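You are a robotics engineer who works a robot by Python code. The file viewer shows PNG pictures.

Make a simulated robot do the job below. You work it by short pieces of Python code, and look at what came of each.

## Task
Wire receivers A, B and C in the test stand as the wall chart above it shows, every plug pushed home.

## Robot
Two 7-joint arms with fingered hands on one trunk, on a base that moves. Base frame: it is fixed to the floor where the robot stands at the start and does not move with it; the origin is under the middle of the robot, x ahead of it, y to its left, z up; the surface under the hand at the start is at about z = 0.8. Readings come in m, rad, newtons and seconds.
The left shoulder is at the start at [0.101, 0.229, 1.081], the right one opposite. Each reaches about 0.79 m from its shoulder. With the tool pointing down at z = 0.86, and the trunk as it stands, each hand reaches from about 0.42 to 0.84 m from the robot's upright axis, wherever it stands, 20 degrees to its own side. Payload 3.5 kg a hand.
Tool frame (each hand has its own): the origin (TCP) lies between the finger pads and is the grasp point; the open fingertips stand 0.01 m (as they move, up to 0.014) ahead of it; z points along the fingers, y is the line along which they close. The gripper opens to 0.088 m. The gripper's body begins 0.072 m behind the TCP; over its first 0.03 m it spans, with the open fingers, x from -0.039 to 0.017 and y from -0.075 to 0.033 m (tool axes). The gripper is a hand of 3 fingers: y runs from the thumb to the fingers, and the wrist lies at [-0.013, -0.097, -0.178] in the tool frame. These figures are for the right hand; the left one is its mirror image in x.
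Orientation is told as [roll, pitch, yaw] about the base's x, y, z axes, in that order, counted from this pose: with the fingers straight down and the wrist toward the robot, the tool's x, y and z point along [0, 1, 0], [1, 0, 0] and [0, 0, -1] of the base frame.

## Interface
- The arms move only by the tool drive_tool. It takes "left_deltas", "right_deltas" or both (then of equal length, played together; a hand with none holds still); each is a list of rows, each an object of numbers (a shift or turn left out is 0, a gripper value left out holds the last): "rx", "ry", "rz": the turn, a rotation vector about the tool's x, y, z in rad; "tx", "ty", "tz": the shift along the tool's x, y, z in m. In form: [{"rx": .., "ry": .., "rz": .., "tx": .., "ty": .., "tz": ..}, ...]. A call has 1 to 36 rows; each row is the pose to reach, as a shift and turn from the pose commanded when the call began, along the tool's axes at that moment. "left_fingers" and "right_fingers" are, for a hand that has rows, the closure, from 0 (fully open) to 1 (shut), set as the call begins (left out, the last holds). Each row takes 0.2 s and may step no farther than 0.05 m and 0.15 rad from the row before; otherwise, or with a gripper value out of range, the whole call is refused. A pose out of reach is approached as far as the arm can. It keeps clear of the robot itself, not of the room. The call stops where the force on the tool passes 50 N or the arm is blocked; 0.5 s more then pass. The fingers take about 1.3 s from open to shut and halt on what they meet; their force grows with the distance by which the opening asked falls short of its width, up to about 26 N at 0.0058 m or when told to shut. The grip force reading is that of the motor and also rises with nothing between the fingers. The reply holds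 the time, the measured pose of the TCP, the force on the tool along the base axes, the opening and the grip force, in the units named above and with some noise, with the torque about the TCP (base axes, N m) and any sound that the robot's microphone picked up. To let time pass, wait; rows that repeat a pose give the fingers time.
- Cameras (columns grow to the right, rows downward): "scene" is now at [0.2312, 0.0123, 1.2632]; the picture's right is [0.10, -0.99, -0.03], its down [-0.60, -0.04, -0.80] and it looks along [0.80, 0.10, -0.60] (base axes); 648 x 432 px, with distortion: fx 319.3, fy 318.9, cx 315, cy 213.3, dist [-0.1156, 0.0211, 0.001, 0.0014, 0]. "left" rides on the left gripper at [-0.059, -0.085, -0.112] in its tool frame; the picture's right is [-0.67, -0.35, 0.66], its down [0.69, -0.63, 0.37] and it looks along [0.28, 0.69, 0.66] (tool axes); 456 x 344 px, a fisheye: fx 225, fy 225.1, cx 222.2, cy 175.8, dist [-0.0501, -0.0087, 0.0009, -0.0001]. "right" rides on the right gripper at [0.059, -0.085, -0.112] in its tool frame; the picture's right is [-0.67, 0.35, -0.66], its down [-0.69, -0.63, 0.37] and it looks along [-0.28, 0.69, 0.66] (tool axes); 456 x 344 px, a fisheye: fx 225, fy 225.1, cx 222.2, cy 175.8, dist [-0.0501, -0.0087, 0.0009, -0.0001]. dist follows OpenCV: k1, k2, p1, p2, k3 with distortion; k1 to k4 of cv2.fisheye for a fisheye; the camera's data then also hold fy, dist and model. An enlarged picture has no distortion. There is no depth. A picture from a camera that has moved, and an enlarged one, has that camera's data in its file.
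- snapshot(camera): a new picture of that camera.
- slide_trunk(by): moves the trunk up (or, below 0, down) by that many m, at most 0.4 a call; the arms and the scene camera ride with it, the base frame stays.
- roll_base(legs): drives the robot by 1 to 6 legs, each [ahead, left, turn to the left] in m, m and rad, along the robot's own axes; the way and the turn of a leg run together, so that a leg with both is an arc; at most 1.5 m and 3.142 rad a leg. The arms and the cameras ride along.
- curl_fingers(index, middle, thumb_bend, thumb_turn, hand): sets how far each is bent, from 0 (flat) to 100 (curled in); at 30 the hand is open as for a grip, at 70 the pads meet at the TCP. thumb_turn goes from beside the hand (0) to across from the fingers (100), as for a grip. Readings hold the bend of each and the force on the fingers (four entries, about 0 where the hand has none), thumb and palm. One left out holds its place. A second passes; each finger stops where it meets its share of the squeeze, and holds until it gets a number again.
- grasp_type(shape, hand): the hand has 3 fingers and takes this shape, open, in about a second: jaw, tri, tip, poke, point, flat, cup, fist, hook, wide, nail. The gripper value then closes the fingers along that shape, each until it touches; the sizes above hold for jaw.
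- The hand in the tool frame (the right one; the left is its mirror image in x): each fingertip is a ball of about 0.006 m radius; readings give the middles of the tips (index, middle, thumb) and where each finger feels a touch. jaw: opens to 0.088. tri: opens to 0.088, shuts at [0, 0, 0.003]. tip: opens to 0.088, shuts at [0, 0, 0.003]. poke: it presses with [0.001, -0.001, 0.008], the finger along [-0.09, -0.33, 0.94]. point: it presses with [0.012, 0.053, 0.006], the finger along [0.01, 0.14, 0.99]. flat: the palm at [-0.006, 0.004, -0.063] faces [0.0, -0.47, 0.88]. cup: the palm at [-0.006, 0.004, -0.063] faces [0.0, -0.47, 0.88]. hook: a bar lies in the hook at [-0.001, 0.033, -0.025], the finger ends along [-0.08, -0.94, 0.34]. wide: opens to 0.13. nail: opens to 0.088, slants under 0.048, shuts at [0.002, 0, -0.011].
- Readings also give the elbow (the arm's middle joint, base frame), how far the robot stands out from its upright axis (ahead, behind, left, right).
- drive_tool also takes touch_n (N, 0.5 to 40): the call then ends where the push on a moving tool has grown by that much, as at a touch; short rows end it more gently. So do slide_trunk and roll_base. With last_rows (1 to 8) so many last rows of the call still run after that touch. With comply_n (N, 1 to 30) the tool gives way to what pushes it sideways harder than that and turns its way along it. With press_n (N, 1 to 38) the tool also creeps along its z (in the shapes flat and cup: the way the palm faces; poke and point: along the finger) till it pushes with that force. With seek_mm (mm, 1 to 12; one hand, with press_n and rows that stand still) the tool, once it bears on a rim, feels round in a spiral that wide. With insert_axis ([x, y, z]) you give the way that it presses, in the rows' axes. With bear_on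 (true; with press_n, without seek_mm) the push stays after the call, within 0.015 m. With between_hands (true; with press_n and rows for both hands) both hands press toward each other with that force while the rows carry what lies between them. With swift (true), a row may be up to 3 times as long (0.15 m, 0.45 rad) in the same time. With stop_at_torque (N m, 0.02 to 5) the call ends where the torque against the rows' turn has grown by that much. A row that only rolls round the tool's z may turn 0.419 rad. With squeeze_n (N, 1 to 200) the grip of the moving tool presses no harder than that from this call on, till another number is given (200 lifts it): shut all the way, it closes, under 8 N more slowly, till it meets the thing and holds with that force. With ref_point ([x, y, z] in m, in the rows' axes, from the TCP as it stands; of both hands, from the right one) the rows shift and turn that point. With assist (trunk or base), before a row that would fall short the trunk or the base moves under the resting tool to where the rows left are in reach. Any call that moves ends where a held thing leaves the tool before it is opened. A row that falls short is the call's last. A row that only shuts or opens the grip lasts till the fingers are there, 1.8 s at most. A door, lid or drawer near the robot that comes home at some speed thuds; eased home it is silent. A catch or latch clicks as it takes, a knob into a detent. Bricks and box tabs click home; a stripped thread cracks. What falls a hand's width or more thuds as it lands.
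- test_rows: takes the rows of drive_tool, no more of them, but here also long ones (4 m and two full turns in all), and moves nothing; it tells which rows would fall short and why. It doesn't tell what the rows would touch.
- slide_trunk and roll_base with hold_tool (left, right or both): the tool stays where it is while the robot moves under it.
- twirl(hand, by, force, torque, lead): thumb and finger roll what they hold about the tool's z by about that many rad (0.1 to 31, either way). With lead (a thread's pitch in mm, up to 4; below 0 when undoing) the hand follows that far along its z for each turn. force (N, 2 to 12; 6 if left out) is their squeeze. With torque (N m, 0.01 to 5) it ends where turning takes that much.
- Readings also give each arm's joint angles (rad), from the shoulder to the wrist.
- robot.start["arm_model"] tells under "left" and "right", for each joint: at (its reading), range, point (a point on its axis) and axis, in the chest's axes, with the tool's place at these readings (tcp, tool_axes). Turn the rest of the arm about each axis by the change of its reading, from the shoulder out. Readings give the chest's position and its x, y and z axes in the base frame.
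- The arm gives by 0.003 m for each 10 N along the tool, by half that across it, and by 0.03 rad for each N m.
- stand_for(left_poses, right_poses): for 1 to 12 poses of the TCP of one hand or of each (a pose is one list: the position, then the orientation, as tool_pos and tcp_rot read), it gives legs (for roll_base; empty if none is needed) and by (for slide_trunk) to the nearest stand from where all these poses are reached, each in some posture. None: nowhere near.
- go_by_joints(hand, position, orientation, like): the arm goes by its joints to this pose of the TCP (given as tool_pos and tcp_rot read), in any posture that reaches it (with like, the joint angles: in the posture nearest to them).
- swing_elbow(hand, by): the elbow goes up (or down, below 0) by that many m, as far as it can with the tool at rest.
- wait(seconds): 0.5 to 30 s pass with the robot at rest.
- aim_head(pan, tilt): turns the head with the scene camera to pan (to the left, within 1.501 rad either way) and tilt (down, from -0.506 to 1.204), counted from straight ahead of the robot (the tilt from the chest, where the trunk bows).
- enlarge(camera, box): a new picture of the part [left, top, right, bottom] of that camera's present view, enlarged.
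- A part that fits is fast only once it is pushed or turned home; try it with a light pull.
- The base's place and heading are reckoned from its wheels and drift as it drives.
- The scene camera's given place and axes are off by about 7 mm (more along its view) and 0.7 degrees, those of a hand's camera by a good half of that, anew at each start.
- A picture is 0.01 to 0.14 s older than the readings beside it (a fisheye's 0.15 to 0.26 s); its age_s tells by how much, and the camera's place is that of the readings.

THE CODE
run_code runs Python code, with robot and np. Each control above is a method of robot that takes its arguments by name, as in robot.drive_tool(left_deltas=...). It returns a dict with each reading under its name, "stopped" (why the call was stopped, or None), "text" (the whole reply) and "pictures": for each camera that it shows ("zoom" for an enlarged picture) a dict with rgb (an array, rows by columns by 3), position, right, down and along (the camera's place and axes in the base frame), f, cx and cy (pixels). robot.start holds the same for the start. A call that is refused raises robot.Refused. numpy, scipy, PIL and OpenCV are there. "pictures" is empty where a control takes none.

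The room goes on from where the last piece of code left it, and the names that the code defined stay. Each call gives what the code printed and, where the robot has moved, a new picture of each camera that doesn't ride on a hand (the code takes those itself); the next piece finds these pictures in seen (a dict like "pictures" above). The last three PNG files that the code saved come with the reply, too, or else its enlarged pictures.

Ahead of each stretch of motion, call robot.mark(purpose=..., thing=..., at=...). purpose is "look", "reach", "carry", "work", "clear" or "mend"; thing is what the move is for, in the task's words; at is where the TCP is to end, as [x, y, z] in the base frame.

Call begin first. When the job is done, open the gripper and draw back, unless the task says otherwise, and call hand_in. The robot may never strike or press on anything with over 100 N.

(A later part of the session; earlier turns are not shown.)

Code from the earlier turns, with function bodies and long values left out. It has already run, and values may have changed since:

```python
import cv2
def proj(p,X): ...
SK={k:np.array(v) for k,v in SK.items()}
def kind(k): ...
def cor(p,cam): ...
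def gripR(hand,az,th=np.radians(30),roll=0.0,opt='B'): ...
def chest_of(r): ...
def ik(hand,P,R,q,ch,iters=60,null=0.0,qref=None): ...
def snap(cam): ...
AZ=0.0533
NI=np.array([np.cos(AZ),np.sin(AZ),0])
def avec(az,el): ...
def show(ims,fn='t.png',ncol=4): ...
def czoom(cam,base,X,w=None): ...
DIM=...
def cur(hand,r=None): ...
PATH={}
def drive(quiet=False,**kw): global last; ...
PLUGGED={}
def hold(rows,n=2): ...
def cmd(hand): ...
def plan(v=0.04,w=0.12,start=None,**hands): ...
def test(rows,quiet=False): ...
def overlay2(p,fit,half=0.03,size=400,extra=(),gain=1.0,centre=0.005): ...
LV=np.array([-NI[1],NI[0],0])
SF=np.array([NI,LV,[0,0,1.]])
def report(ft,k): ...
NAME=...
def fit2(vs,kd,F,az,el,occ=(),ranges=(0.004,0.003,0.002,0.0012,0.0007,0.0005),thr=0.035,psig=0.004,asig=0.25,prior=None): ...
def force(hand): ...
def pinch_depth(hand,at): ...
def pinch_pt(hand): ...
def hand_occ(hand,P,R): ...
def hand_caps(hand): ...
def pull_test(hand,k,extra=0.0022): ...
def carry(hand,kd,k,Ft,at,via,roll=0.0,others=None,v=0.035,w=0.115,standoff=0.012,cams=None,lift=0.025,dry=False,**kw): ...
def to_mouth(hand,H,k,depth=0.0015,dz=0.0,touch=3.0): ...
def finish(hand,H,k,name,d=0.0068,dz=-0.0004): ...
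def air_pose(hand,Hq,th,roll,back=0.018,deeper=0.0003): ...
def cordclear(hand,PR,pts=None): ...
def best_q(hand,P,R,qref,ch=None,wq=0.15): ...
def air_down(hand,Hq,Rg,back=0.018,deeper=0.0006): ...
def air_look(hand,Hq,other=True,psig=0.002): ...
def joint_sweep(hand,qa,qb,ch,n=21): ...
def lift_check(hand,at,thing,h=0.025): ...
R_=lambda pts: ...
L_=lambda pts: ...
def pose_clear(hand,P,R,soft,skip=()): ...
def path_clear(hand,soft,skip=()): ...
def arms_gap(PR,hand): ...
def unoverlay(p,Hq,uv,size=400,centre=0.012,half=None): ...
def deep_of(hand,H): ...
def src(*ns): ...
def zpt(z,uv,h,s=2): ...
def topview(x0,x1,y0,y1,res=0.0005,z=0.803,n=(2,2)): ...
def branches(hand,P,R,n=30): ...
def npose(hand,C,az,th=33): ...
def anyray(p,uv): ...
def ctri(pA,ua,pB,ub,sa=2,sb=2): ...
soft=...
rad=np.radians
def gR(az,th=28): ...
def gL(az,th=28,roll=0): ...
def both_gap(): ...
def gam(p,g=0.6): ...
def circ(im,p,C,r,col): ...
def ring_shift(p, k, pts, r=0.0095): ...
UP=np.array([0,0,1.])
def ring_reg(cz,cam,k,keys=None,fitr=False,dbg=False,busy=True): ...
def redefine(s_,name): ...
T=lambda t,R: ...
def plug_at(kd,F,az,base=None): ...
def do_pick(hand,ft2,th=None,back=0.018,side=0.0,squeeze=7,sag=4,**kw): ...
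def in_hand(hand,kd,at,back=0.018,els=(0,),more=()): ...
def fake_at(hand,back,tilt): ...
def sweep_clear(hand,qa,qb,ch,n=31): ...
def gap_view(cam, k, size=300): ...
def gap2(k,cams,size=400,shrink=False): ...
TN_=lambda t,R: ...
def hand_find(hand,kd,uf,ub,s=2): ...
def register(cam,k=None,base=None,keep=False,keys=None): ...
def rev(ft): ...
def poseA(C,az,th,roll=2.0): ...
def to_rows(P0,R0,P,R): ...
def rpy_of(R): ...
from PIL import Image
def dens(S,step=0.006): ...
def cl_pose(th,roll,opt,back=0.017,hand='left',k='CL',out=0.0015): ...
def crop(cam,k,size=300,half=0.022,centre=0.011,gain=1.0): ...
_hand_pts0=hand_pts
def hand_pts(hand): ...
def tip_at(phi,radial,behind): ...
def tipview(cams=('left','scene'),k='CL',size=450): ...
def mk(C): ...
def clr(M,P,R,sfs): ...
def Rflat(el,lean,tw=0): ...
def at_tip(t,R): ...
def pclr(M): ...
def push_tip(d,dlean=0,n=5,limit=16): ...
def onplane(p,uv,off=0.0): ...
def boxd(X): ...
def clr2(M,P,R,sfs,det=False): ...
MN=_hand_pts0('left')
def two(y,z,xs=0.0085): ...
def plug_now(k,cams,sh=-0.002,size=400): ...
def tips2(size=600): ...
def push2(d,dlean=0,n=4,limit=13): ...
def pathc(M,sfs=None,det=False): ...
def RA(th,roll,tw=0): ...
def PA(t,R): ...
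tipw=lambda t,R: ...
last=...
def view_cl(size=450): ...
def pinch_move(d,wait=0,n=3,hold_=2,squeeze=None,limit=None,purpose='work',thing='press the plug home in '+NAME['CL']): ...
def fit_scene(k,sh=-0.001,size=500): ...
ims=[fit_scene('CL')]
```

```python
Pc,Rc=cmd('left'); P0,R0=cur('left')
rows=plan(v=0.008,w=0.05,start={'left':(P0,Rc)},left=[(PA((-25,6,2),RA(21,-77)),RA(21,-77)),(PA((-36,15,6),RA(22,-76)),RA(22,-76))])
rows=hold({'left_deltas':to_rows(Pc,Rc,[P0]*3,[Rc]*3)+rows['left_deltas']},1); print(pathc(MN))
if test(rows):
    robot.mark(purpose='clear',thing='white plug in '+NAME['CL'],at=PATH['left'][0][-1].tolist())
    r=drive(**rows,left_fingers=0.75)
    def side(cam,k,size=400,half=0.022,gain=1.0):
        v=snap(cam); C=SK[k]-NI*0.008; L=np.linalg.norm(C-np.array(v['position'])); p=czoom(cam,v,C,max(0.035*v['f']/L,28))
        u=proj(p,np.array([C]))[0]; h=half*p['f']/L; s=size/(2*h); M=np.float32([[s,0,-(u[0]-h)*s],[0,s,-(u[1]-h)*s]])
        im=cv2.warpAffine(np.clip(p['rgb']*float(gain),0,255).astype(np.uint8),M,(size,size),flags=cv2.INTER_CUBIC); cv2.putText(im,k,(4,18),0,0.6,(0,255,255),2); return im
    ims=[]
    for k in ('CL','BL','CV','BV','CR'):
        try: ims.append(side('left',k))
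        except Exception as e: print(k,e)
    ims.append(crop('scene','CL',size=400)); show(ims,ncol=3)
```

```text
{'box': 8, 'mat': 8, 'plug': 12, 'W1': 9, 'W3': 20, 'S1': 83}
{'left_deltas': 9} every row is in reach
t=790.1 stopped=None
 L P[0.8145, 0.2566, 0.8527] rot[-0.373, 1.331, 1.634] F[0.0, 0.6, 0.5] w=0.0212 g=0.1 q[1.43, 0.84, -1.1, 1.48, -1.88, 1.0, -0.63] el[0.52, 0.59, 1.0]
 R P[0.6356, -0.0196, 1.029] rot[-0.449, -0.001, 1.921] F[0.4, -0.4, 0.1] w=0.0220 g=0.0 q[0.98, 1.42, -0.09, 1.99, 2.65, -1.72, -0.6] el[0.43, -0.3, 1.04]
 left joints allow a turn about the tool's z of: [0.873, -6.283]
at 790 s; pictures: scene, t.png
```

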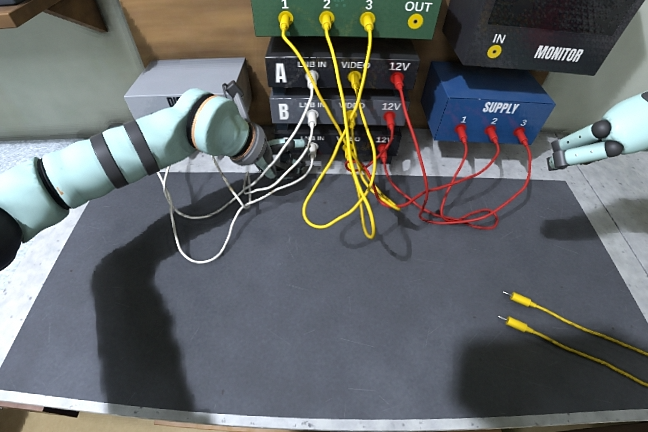

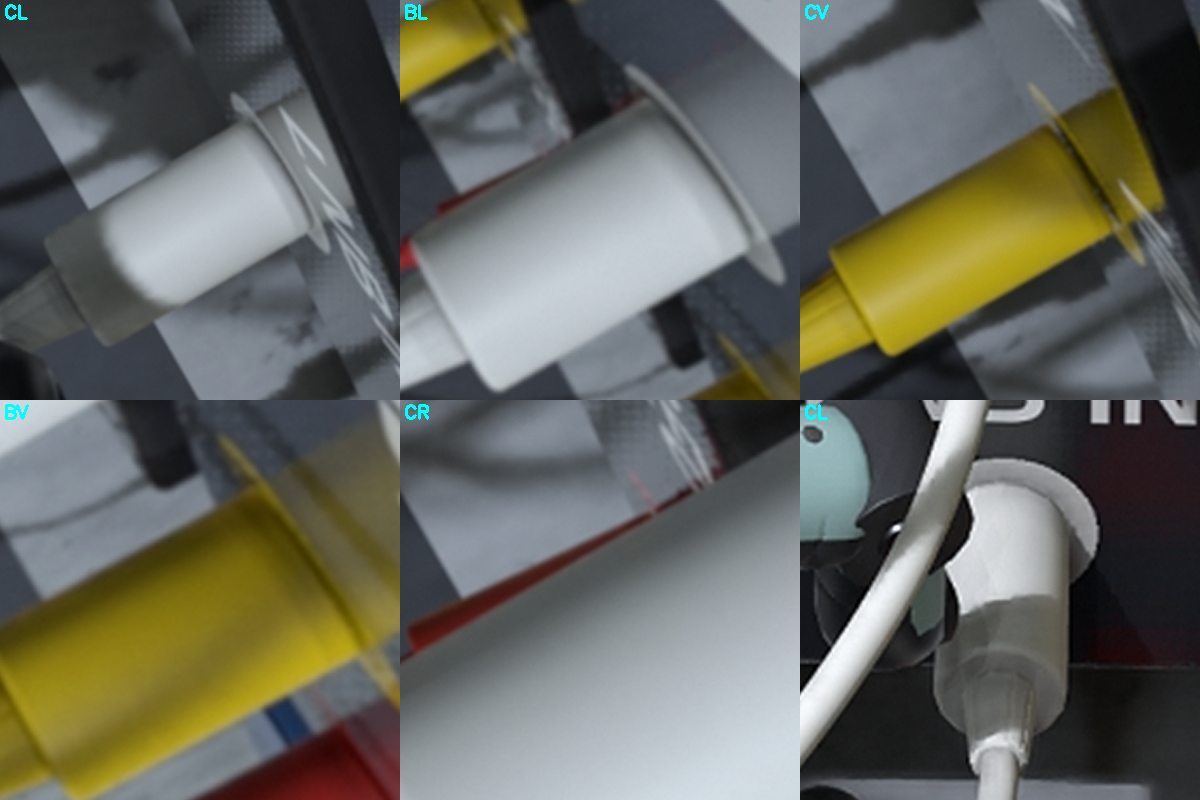

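```python
ims=[]
for k in ('CV','BV','BR','AL','AV','AR'):
    try: ims.append(side('left',k,size=500,half=0.02,gain=1.5))
    except Exception as e: print(k,e)
show(ims,ncol=3); v=snap('left'); print(np.round(SF@(np.array(v['position'])-SK['CL'])*1e3))
```

```text
[-21. 105. 115.]
at 790 s; pictures: t.png
```

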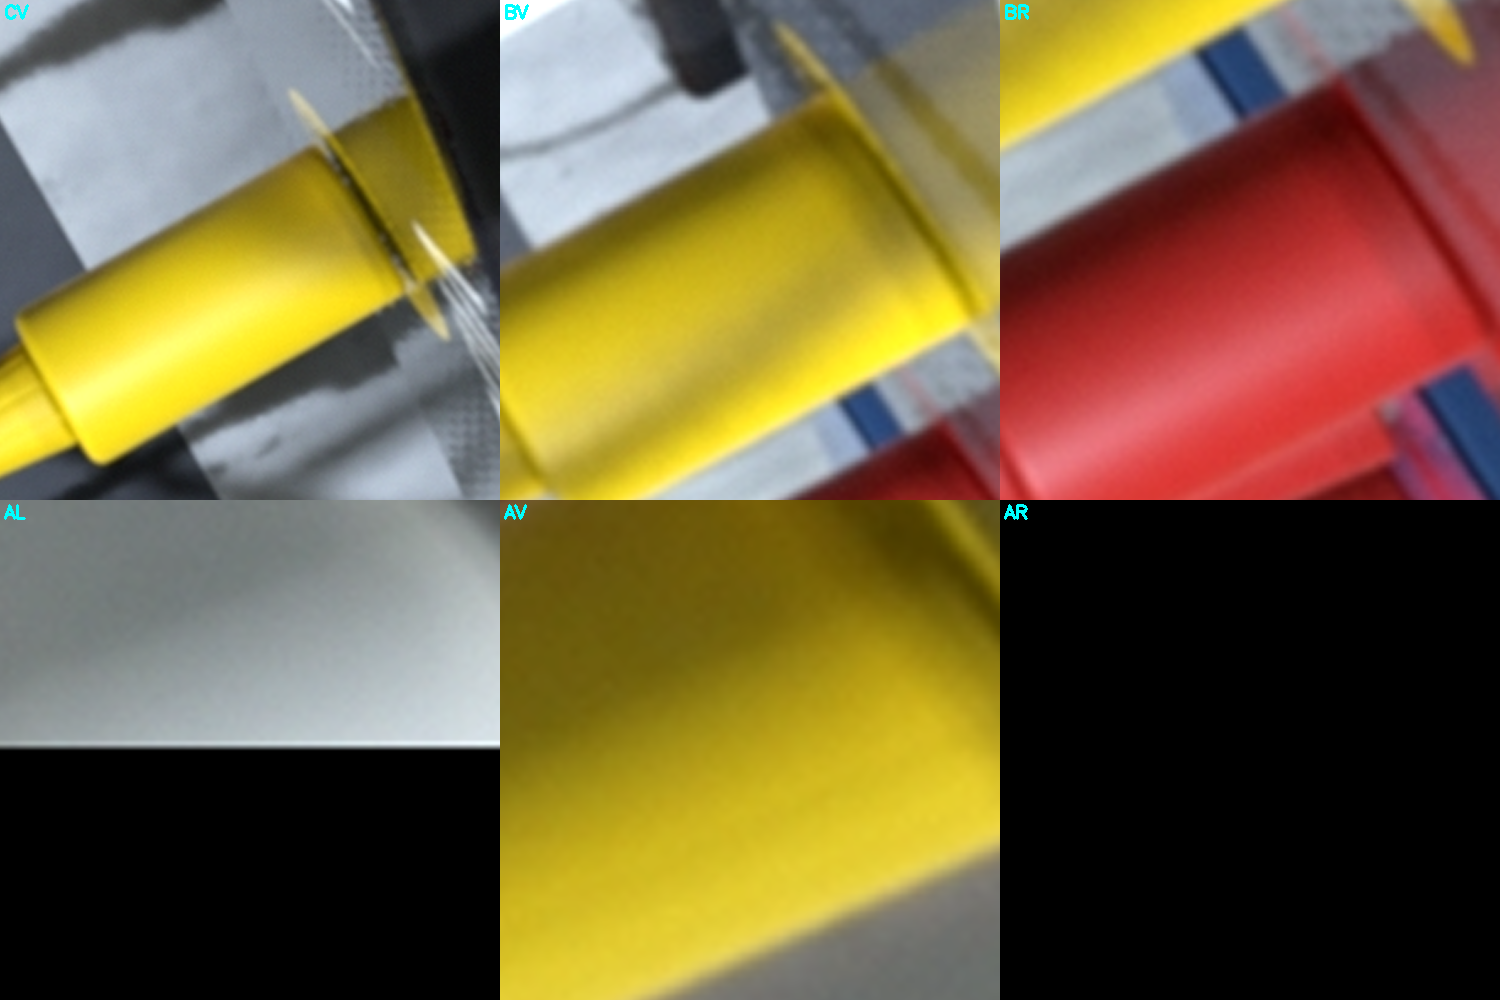

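```python
def clr3(M,P,R,sfs,tgt,det=False):
    HP,r=M; X=P+HP@R.T; D={'box':boxd2(X)-r,'mat':X[:,2]-r-0.8}
    dd=[]
    for k in PLUGGED:
        if k==tgt: continue
        s=np.clip((SK[k]-X)@NI,0,0.036); dd.append(np.linalg.norm(SK[k]-NI*s[:,None]-X,axis=1)-r-np.where(s<0.028,DIM[kind(k)]['r'],0.004))
    D['plug']=np.min(dd,0)
    for n_,S in sfs.items(): D[n_]=(np.linalg.norm(X[:,None]-S[None],axis=2)-r[:,None]-0.002).min(1)
    return {k:((round(v.min()*1e3),np.round(HP[v.argmin()]*1e3).astype(int).tolist()) if det else v.min()) for k,v in D.items()}
BOX2=[((0,-200,-50),(124,70,170)),((0,-180,195),(124,76,300)),((0,130,18),(124,330,110)),((124,-900,-60),(300,900,900)),((0,-420,18),(124,-215,110)),((0,-480,155),(124,-210,330))]
def boxd2(X):
    Y=(X-SK['CL'])@SF.T*1e3; out=[]
    for lo,hi in BOX2:
        q=np.maximum(np.array(lo)-Y,Y-np.array(hi)); out.append(np.linalg.norm(np.maximum(q,0),axis=1)+np.minimum(q.max(1),0))
    return np.min(out,0)/1e3
def search(k,hand,own,back=0.02):
    M=_hand_pts0(hand); c_=np.array([0.0022*(1 if hand=='right' else -1),-0.0005,-0.011]); sfs={n:S for n,S in soft.items()}; res=[]
    for opt in 'BA':
        for th in range(15,90,6):
            for roll in range(-100,101,8):
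                R=gripR(hand,AZ,rad(th),rad(roll),opt); P=SK[k]-NI*back-R@c_+NI*0.003
                HP,r=M; X=P+HP@R.T
                if (X[:,2]-r).min()<0.803 or (boxd2(X)-r).min()<0.003: continue
                c=clr3(M,P,R,sfs,k); hard=min(c['box'],c['mat'],c['plug'])
                if hard<0.002: continue
                pen=sum(max(0,-v) for n,v in c.items() if n in sfs and n!=own)
                res.append((round(pen*1e3),round(hard*1e3),opt,th,roll,{n:round(v*1e3) for n,v in c.items() if v<0.006}))
    res.sort(key=lambda t:(t[0]-t[1]*0.7)); return res
for k,own in (('CV','Y3'),('CR','R1')):
    for hand in ('left','right'):
        print(k,hand); [print('  ',x) for x in search(k,hand,own)[:5]]
```

```text
CV left
   (6, 10, 'B', 51, 4, {'S1': 4, 'W1': -4, 'Y1': 4, 'W3': -2})
   (6, 10, 'B', 57, 4, {'W1': 3, 'Y1': -4, 'W3': -2})
   (10, 10, 'B', 63, -4, {'W1': 5, 'Y1': -2, 'W3': -8})
   (9, 8, 'B', 51, 68, {'S1': 1, 'AR': -9, 'Y1': 2})
   (11, 9, 'B', 45, 4, {'S1': 0, 'W1': -10, 'W3': -1})
CV right
   (0, 10, 'A', 81, 4, {'W1': 0, 'Y1': 3, 'Y3': -11})
   (0, 10, 'A', 87, 12, {'Y3': -17})
   (4, 10, 'A', 87, 20, {'Y1': -4, 'Y3': -17})
   (7, 10, 'A', 81, 12, {'Y1': -7, 'Y3': -12})
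   (4, 5, 'A', 57, -36, {'mat': 5, 'W1': 6, 'Y3': 5, 'W2': 4, 'W3': -4})
CR left
   (0, 9, 'B', 39, 68, {'AR': 1})
   (1, 9, 'B', 33, 68, {'AR': -1})
   (1, 9, 'B', 45, 68, {'AR': -1})
   (0, 6, 'B', 27, 76, {'mat': 6, 'AR': 4})
   (0, 5, 'B', 21, 68, {'box': 5, 'AR': 1})
CR right
   (0, 7, 'A', 33, 68, {'AR': 2})
   (0, 6, 'A', 33, 76, {})
   (0, 6, 'A', 39, 76, {'mat': 6, 'AR': 0})
   (1, 7, 'A', 51, -36, {'Y3': -1})
   (6, 10, 'B', 51, 12, {'R2': -6, 'R1': -9})
at 790 s; pictures: none, as the robot has not moved
```

```python
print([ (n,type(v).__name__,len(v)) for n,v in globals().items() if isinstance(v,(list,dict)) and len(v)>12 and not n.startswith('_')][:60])
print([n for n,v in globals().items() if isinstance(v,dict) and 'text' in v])
print([a for a in dir(robot) if not a.startswith('__')])
```

```text
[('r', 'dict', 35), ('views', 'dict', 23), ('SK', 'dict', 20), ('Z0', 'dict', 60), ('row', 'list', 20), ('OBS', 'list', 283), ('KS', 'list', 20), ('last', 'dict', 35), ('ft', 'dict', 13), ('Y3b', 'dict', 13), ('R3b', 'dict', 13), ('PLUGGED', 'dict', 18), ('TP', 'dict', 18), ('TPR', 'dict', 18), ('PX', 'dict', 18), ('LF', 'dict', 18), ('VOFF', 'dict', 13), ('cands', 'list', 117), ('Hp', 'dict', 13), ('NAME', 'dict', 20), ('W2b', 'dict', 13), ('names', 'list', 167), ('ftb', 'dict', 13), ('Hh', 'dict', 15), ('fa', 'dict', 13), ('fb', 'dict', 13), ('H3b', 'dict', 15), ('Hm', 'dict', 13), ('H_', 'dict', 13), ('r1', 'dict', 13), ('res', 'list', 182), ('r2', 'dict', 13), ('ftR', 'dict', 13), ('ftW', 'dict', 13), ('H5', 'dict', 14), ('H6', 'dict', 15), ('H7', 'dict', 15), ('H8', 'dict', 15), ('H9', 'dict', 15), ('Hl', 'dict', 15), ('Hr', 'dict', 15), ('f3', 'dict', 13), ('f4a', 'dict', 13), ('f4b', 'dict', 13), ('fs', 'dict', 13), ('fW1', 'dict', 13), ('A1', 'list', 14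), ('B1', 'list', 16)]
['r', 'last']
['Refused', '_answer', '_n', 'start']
at 790 s; pictures: none, as the robot has not moved
```

```python
Hc=plug_now('CL',['scene'],sh=0.0)
Rg=RA(23,-77); Pg=PA((-18.5,-0.8,0.2),Rg)
rows=hold(plan(v=0.008,w=0.05,left=[(PA((-25,5,1.5),Rg),Rg),(Pg,Rg)]),1); pc=pathc(MN); print(len(rows['left_deltas']),pc)
if min(pc['box'],pc['mat'],pc['plug'])>=4 and test(rows):
    robot.mark(purpose='mend',thing='white plug in receiver C LNB IN, seat it anew',at=Pg.tolist())
    r=drive(quiet=True,**rows,left_fingers=0.77); show(view_cl()+[side('left','CL',size=450)],ncol=3)
```

```text
shoulder [ 4.3  -0.3   0.13] tip [13.27 -0.31  0.87] yaw,pitch [-0.1  4.7] [55] 0.58 sd [0.41 0.08 0.28] [0.3 2.6]
6 {'box': 8, 'mat': 6, 'plug': 13, 'W1': 8, 'W3': 20, 'S1': 82}
{'left_deltas': 6} every row is in reach
tips rel socket [[-18.2, 1.1, -18.2], [-19.8, -4.1, 14.3]] [0.1, 0.4, 0.0, 0.1, 0.0, 0.0] [None, [0.0106, -0.0007, -0.0196], None]
at 791 s; pictures: scene, t.png
```

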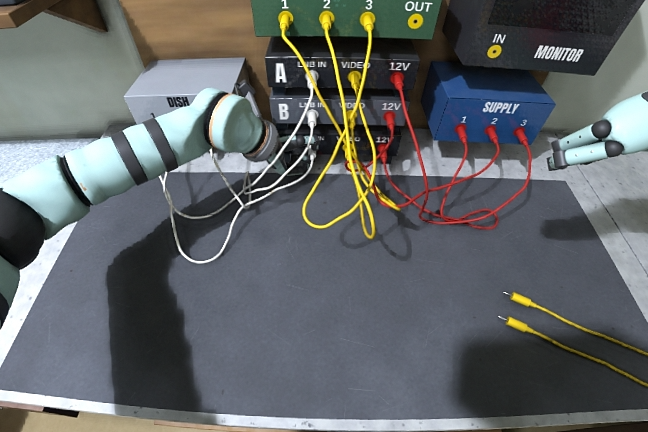

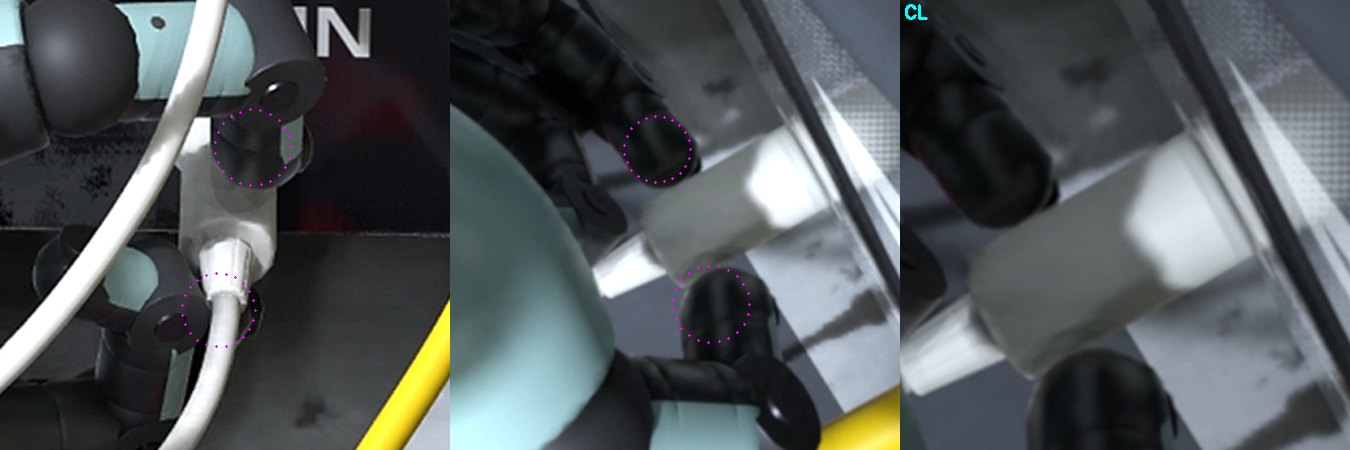

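```python
TH_='white plug in receiver C LNB IN, seat it anew'
Pc,Rc=cmd('left'); Pn=Pc+LV*0.0003+UP*0.0014
robot.mark(purpose='mend',thing=TH_,at=(Pn-NI*0.008).tolist())
r=drive(quiet=True,left_deltas=to_rows(Pc,Rc,[Pn]*8,[Rc]*8),left_fingers=1.0,squeeze_n=24)
print(np.round(force('left'),1),r['left_finger forces'],np.round(SF@(pinch_pt('left')-SK['CL'])*1e3,1),pinch_depth('left',cur('left')[1].T@NI))
SV=[side('left','CL',size=330,half=0.018,gain=1.2)]
pinch_move((-2.5,0,0),n=2,purpose='mend',thing=TH_); print(last['left_finger forces']); SV.append(side('left','CL',size=330,half=0.018,gain=1.2)); show(SV,ncol=4)
```

```text
[-0.4 -0.3 -0.1] [22.1, 0.1, 0.0, 0.0, 19.6, 0.1] [-20.1  -0.4   2.1] [-31.0, 6.0]
None F [ 3.3 -0.3 -0. ] heard None  pinch [-20.   -0.5   1.2] [-14.0, -4.0]
[21.9, 0.1, 0.0, 0.0, 20.0, 0.1]
at 794 s; pictures: scene, t.png
```

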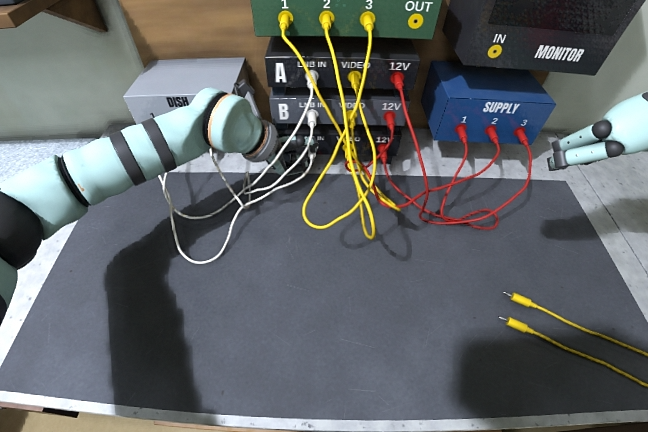

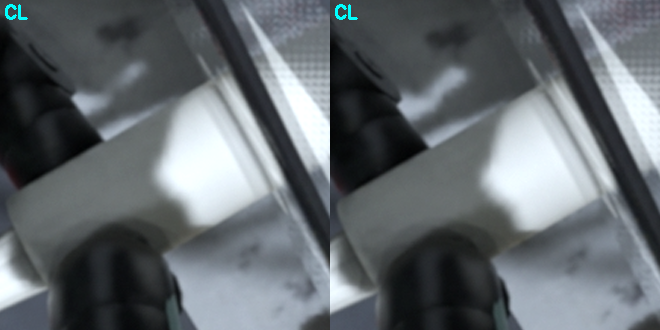

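```python
pinch_move((-2.5,0,-0.4),n=2,purpose='mend',thing=TH_); print(last['left_finger forces']); SV.append(side('left','CL',size=330,half=0.018,gain=1.2)); show(SV,ncol=4)
```

```text
None F [ 6.5  0.2 -0.2] heard None  pinch [-19.7  -1.    0.9] [-26.0, 5.0]
[21.7, 0.0, 0.0, 0.0, 20.5, 0.0]
at 795 s; pictures: scene, t.png
```

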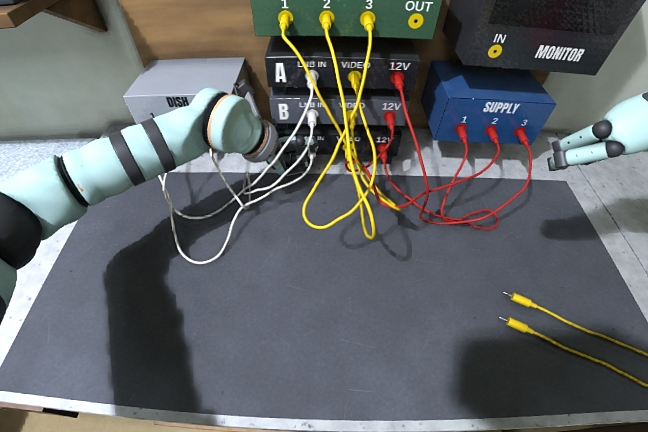

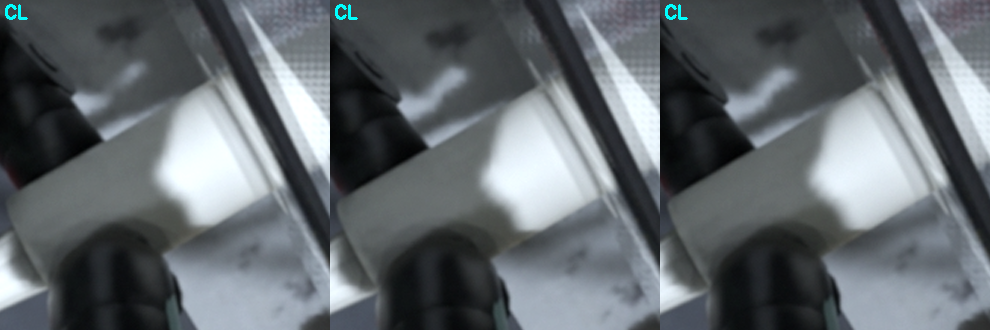

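```python
pinch_move((-2.5,0,0),n=2,purpose='mend',thing=TH_); print(last['left_finger forces']); SV.append(side('left','CL',size=330,half=0.018,gain=1.2)); show(SV,ncol=4)
```

```text
None F [ 9.6 -0.2 -0.1] heard None  pinch [-20.9  -2.    1.3] [-28.0, -9.0]
[21.0, 0.0, 0.0, 0.1, 20.2, 0.0]
at 796 s; pictures: scene, t.png
```

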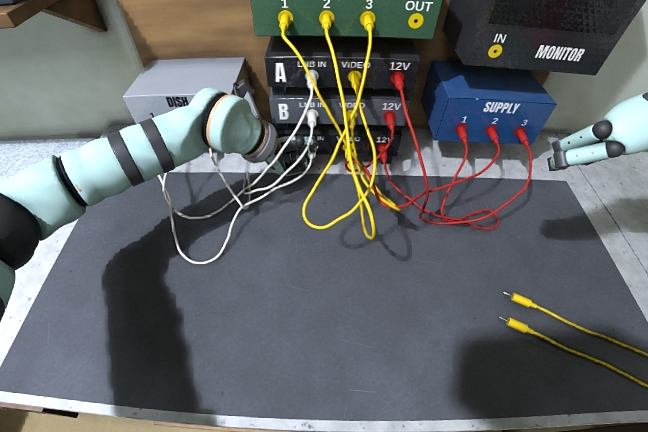

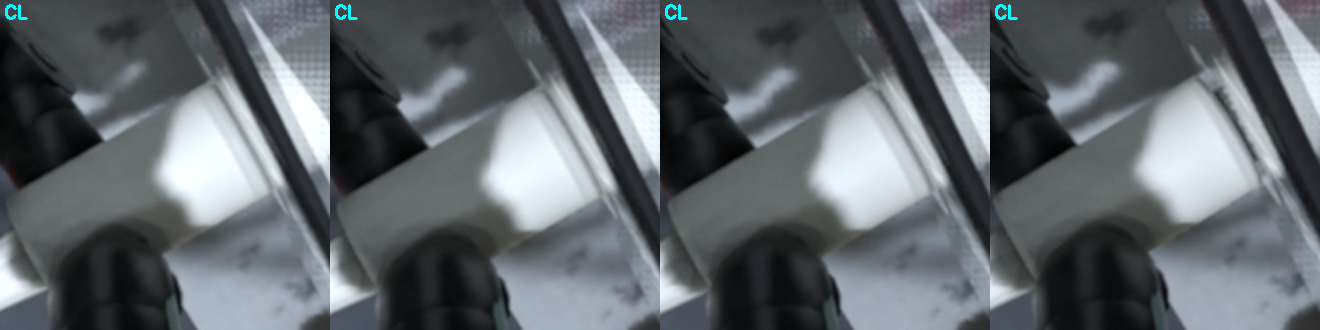

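```python
pinch_move((-2.0,0.5,-0.3),n=2,purpose='mend',thing=TH_); print(last['left_finger forces']); SV.append(side('left','CL',size=330,half=0.018,gain=1.2)); show(SV[2:],ncol=4)
```

```text
None F [ 8.8 -0.4  0.3] heard None  pinch [-24.7   0.    0.9] [-13.0, -6.0]
[21.2, 0.0, 0.0, 0.0, 20.8, 0.0]
at 797 s; pictures: scene, t.png
```

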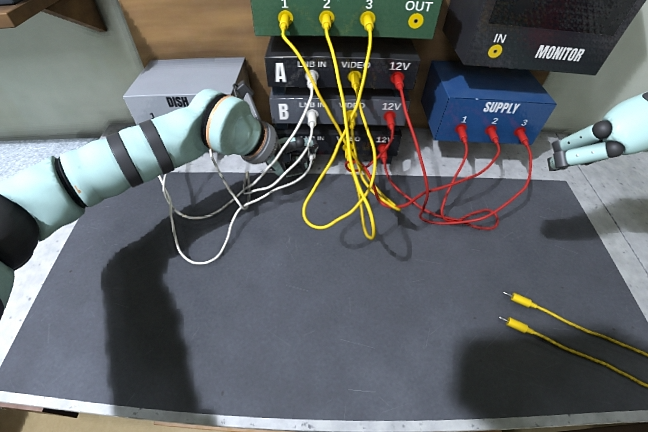

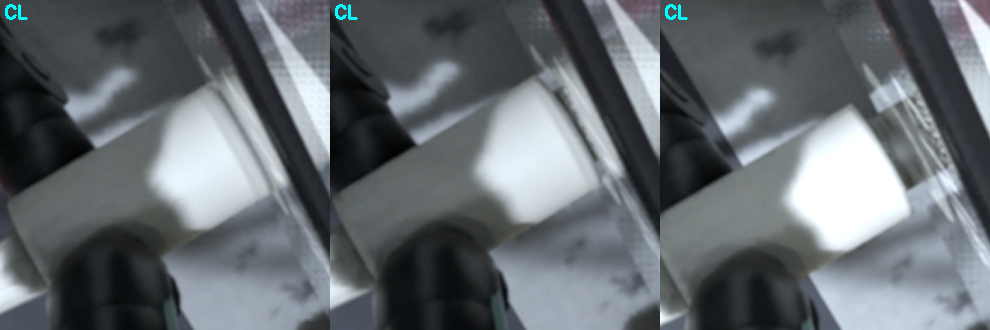

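```python
pinch_move((10.5,0,-0.2),n=5); print(last['left_finger forces']); SV.append(side('left','CL',size=330,half=0.018,gain=1.2)); show(SV[-2:],ncol=4)
```

```text
None F [-9.3 -0.   0.2] heard None  pinch [-21.7  -0.5   1.2] [-34.0, -3.0]
[24.0, 0.1, 0.0, 0.0, 20.6, 0.0]
at 799 s; pictures: scene, t.png
```

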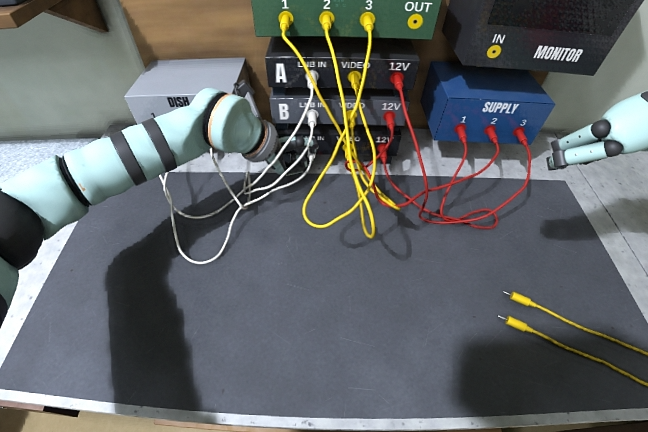

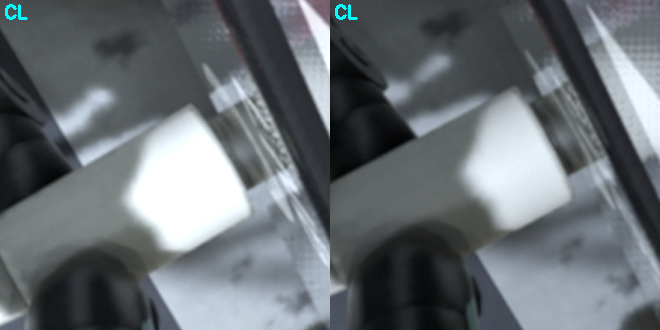

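```python
pinch_move((2.5,0.3,-0.5),n=2); print(last['left_finger forces']); SV.append(side('left','CL',size=330,half=0.018,gain=1.2)); show(SV[-3:],ncol=4)
```

```text
None F [-9.2  0.7  0.1] heard None  pinch [-20.1  -0.1  -0.2] [-23.0, 3.0]
[24.0, 0.0, 0.0, 0.0, 20.6, 0.1]
at 799 s; pictures: scene, t.png
```

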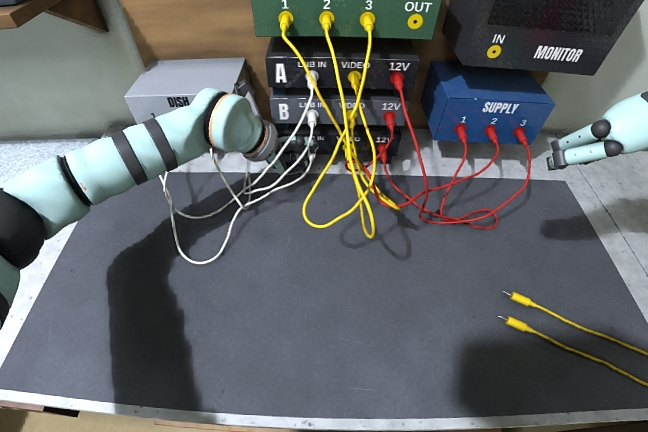

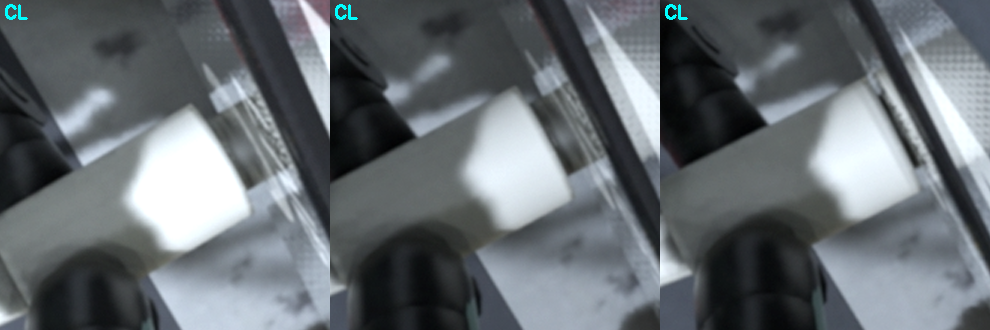

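```python
pinch_move((0.7,0,0),n=1); print(last['left_finger forces']); SV.append(side('left','CL',size=330,half=0.018,gain=1.2)); show(SV[-3:],ncol=4)
```

```text
None F [-9.1  0.3  0.1] heard None  pinch [-18.   -0.4  -1.2] [-42.0, 3.0]
[24.6, 0.0, 0.1, 0.0, 20.5, 0.0]
at 800 s; pictures: scene, t.png
```

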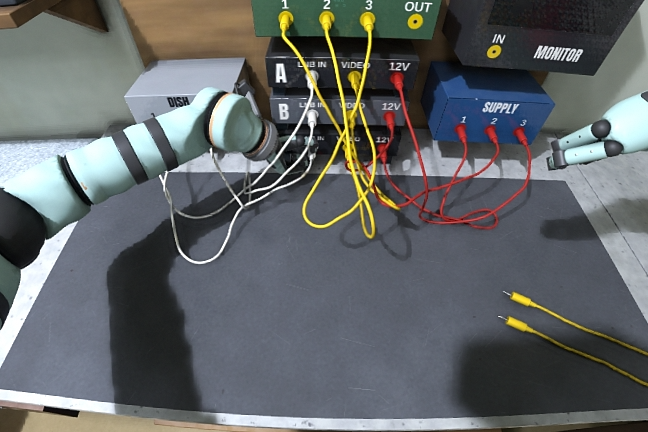

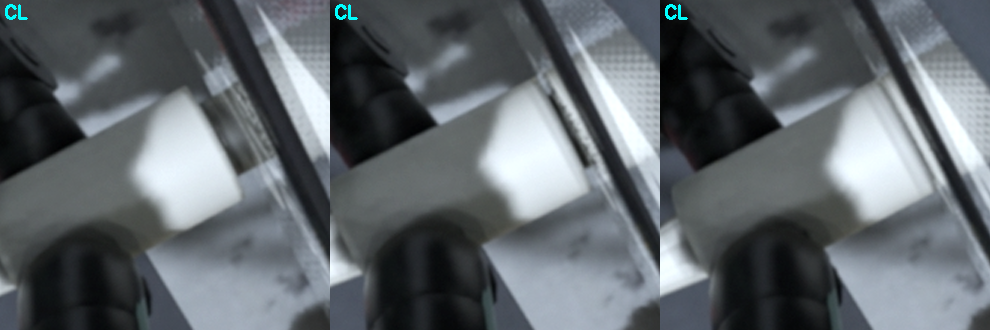

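```python
pinch_move((3.5,0,0.3),n=2); SV.append(side('left','CL',size=330,half=0.018,gain=1.2))
pull_test('left','CL',extra=0.0022); SV.append(side('left','CL',size=330,half=0.018,gain=1.2)); show(SV[-3:],ncol=4)
```

```text
None F [-16.7  -0.4  -0.1] heard None  pinch [-15.9  -0.3   0.4] [-6.0, -6.0]
pull: pre 4.5 cmd 8.7 moved [-3.6 -0.4  1.1] F [-0.3 -0.7  0.2] [22.9, 0.1, 0.1, 0.0, 17.8, 0.1] None
at 803 s; pictures: scene, t.png
```

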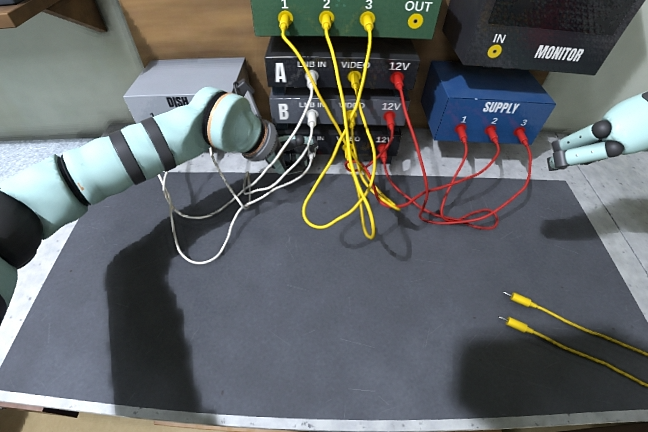

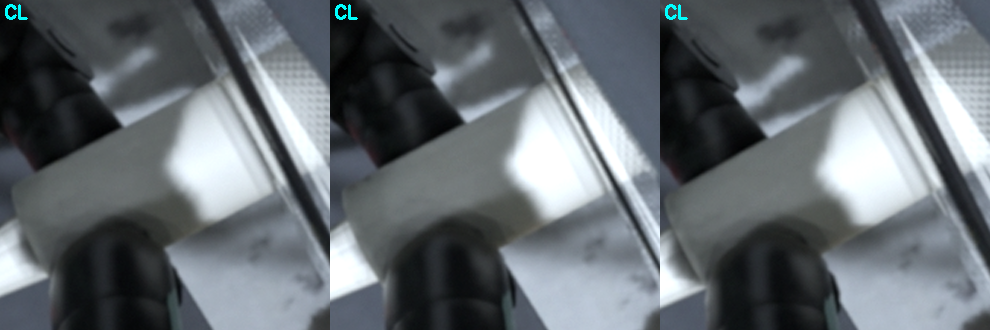

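```python
Pc,Rc=cmd('left'); P0,R0=cur('left')
rows=plan(v=0.012,w=0.05,start={'left':(P0,Rc)},left=[(PA((-25,6,2),RA(23,-77)),RA(23,-77)),(PA((-36,15,6),RA(22,-76)),RA(22,-76)),(PA((-45,30,28),RA(22,-73)),RA(22,-73))])
rows=hold({'left_deltas':to_rows(Pc,Rc,[P0]*3,[Rc]*3)+rows['left_deltas']},1); print(pathc(MN))
if test(rows):
    robot.mark(purpose='clear',thing='white plug in '+NAME['CL'],at=PATH['left'][0][-1].tolist())
    r=drive(**rows,left_fingers=0.75); ims=[]
    for k in ('CL','CV','CR','BL','BV','BR','P1','P2','P3'):
        try: ims.append(side('left',k,size=420,half=0.02 if k[0]=='C' else 0.024,gain=1.4))
        except Exception as e: print(k,e)
    show(ims,ncol=3); print(np.round(SF@(np.array(snap('left')['position'])-SK['CL'])*1e3))
```

```text
{'box': 9, 'mat': 8, 'plug': 9, 'W1': 6, 'W3': 14, 'S1': 84}
{'left_deltas': 11} every row is in reach
t=806.6 stopped=None
 L P[0.8066, 0.2718, 0.8732] rot[-0.373, 1.279, 1.636] F[0.2, -0.1, 0.3] w=0.0227 g=0.1 q[1.48, 0.91, -1.12, 1.56, -1.9, 1.07, -0.6] el[0.52, 0.6, 1.02]
 R P[0.6373, -0.0195, 1.0301] rot[-0.451, 0.0, 1.919] F[-0.1, 0.4, -0.1] w=0.0220 g=0.0 q[0.98, 1.42, -0.09, 1.99, 2.65, -1.72, -0.6] el[0.43, -0.3, 1.04]
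 left joints allow a turn about the tool's z of: [0.873, -6.109]
[-30. 116. 142.]
at 807 s; pictures: scene, t.png
```

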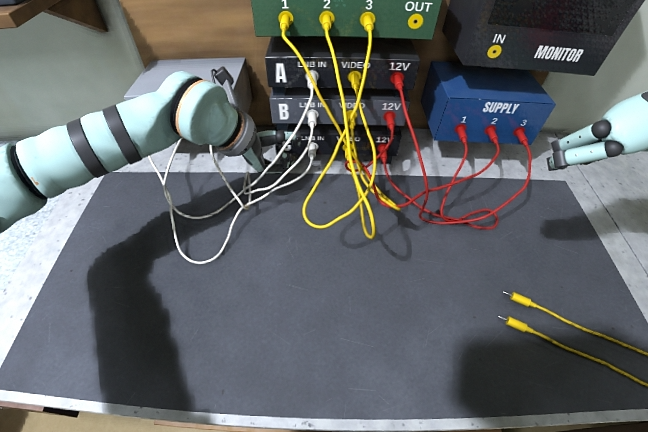

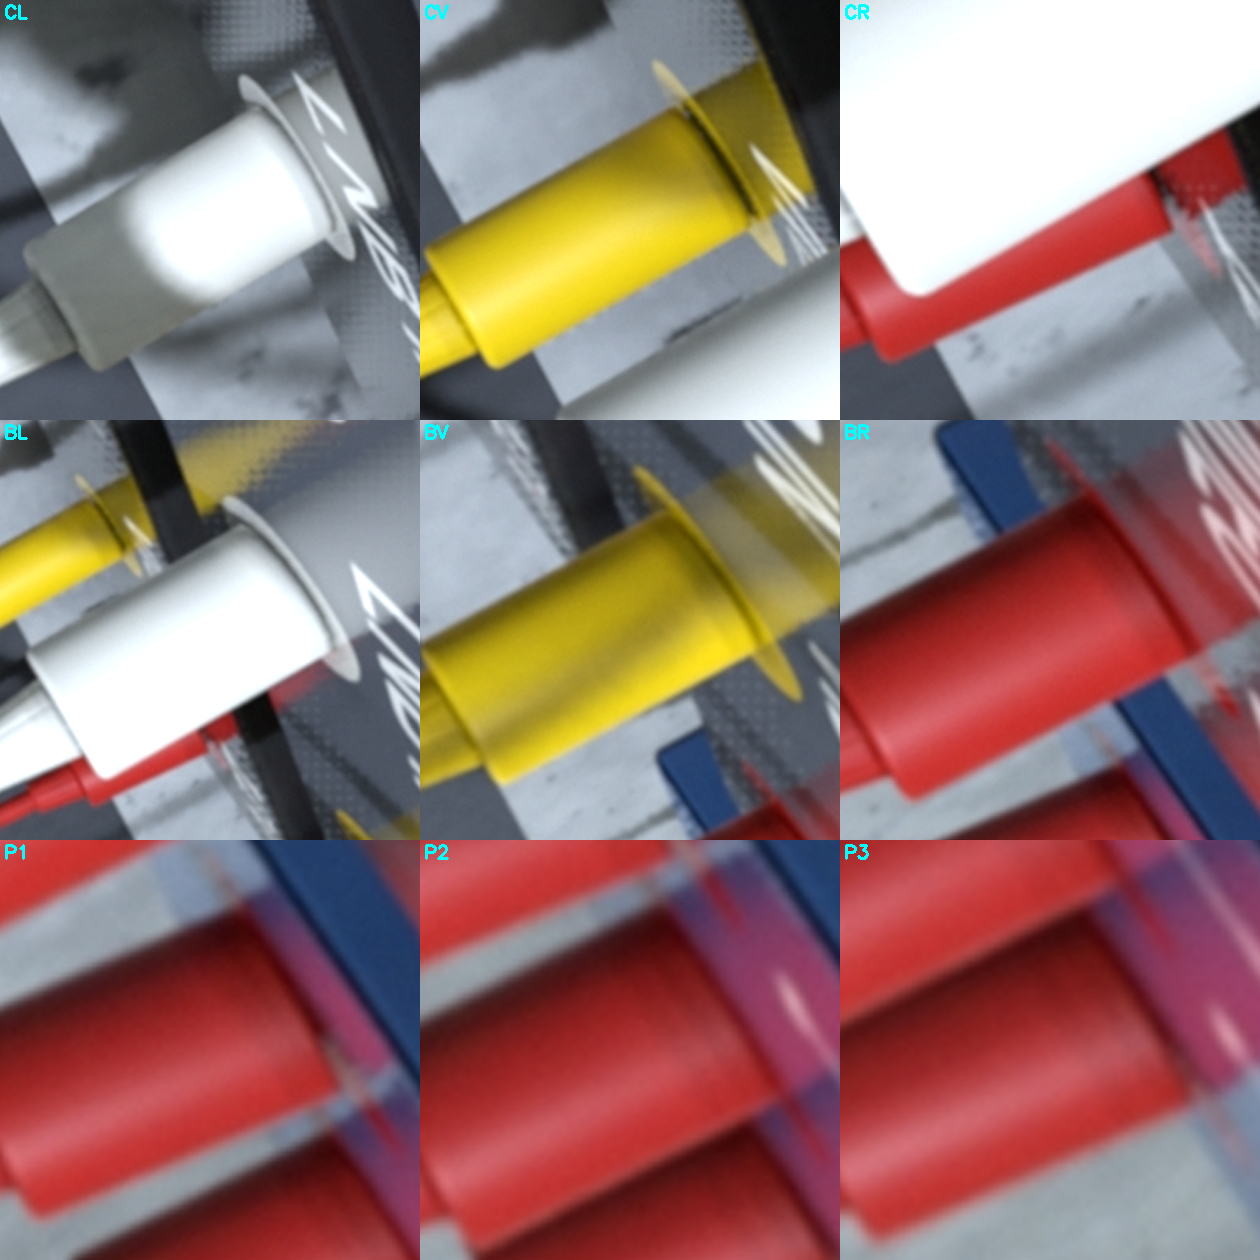

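```python
ch=chest_of(last); qr=np.array(last['right_joint angles']); MR=_hand_pts0('right'); cR=np.array([0.0022,-0.0005,-0.011])
zr=cor(robot.enlarge(camera='scene',box=[350,90,560,250])['pictures']['zoom'],'scene'); im=np.ascontiguousarray(cv2.resize(zr['rgb'].astype(np.uint8),None,fx=2,fy=2,interpolation=cv2.INTER_CUBIC))
for n in ('R1','R2','AR','S1','Y3','Y1'):
    S=soft[n]
    for u in proj(zr,S): cv2.circle(im,(int(u[0]*2),int(u[1]*2)),2,(0,255,255),-1)
    u=proj(zr,S)[len(S)//2]; cv2.putText(im,n,(int(u[0]*2)+5,int(u[1]*2)),0,0.6,(0,255,0),2)
Image.fromarray(im).save('a.png'); vr=snap('right'); Image.fromarray(vr['rgb'].astype(np.uint8)).resize((912,688),Image.BICUBIC).save('b.png')
for th in (24,28,32):
    R=gripR('right',AZ,rad(th),rad(2)); P=SK['P1']-NI*0.016-R@cR; print(th,{k:round(v*1e3) for k,v in clr3(MR,P,R,soft,'P1').items() if v<0.03}, np.round(ik('right',P,R,qr,ch,60,null=0.002)[0],2))
for th,roll in ((26,76),(30,76),(33,76),(30,72),(30,79)):
    R=gripR('right',AZ,rad(th),rad(roll),'A'); P=SK['CR']-NI*0.016-R@cR; print(th,roll,{k:v for k,v in clr3(MR,P,R,soft,'CR',True).items() if v[0]<25})
print(branches('right',P,R))
```

```text
24 {'box': 4, 'plug': 2, 'R2': 26} [ 1.23  0.87 -0.4   1.19  2.04 -1.61 -0.88]
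28 {'box': 5, 'plug': 2, 'R2': 25} [ 1.17  0.86 -0.35  1.26  1.97 -1.56 -0.91]
32 {'box': 7, 'plug': 2, 'R2': 22} [ 1.12  0.85 -0.29  1.32  1.91 -1.52 -0.94]
26 76 {'box': (-8, [62, -92, -118]), 'mat': (7, [6, 42, -40]), 'plug': (16, [3, -37, -27]), 'R2': (20, [-10, -60, -130])}
30 76 {'box': (0, [62, -92, -118]), 'mat': (7, [6, 42, -40]), 'plug': (16, [3, -37, -27]), 'R2': (16, [-10, -60, -130]), 'AR': (18, [-10, -60, -130])}
33 76 {'box': (5, [62, -92, -118]), 'mat': (6, [-11, 39, -36]), 'plug': (16, [3, -37, -27]), 'R2': (13, [-10, -60, -130]), 'AR': (12, [-10, -60, -130])}
30 72 {'box': (3, [62, -92, -118]), 'mat': (8, [-11, 39, -36]), 'plug': (15, [3, -37, -27]), 'R2': (22, [-10, -60, -130]), 'AR': (13, [-10, -60, -130])}
30 79 {'box': (-2, [62, -92, -118]), 'mat': (5, [6, 42, -40]), 'plug': (17, [3, -37, -27]), 'R2': (12, [-10, -60, -130]), 'AR': (21, [-10, -60, -130])}
{'-n': (0.16, [2.14, 0.83, -2.41, 1.47, -2.57, -0.3, 1.44], [0.56, -0.11, 1.16]), '+n': (1.02, [1.59, 1.02, -1.47, 1.49, -1.5, 0.63, -0.59], [0.55, -0.19, 1.05]), '+p': (0.23, [2.11, 0.87, -2.34, 1.48, 0.2, 0.28, -1.66], [0.56, -0.12, 1.15]), '-p': (0.45, [1.88, 0.99, -1.94, 1.49, 2.41, -0.36, 2.52], [0.56, -0.16, 1.11])}
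at 807 s; pictures: a.png, b.png
```

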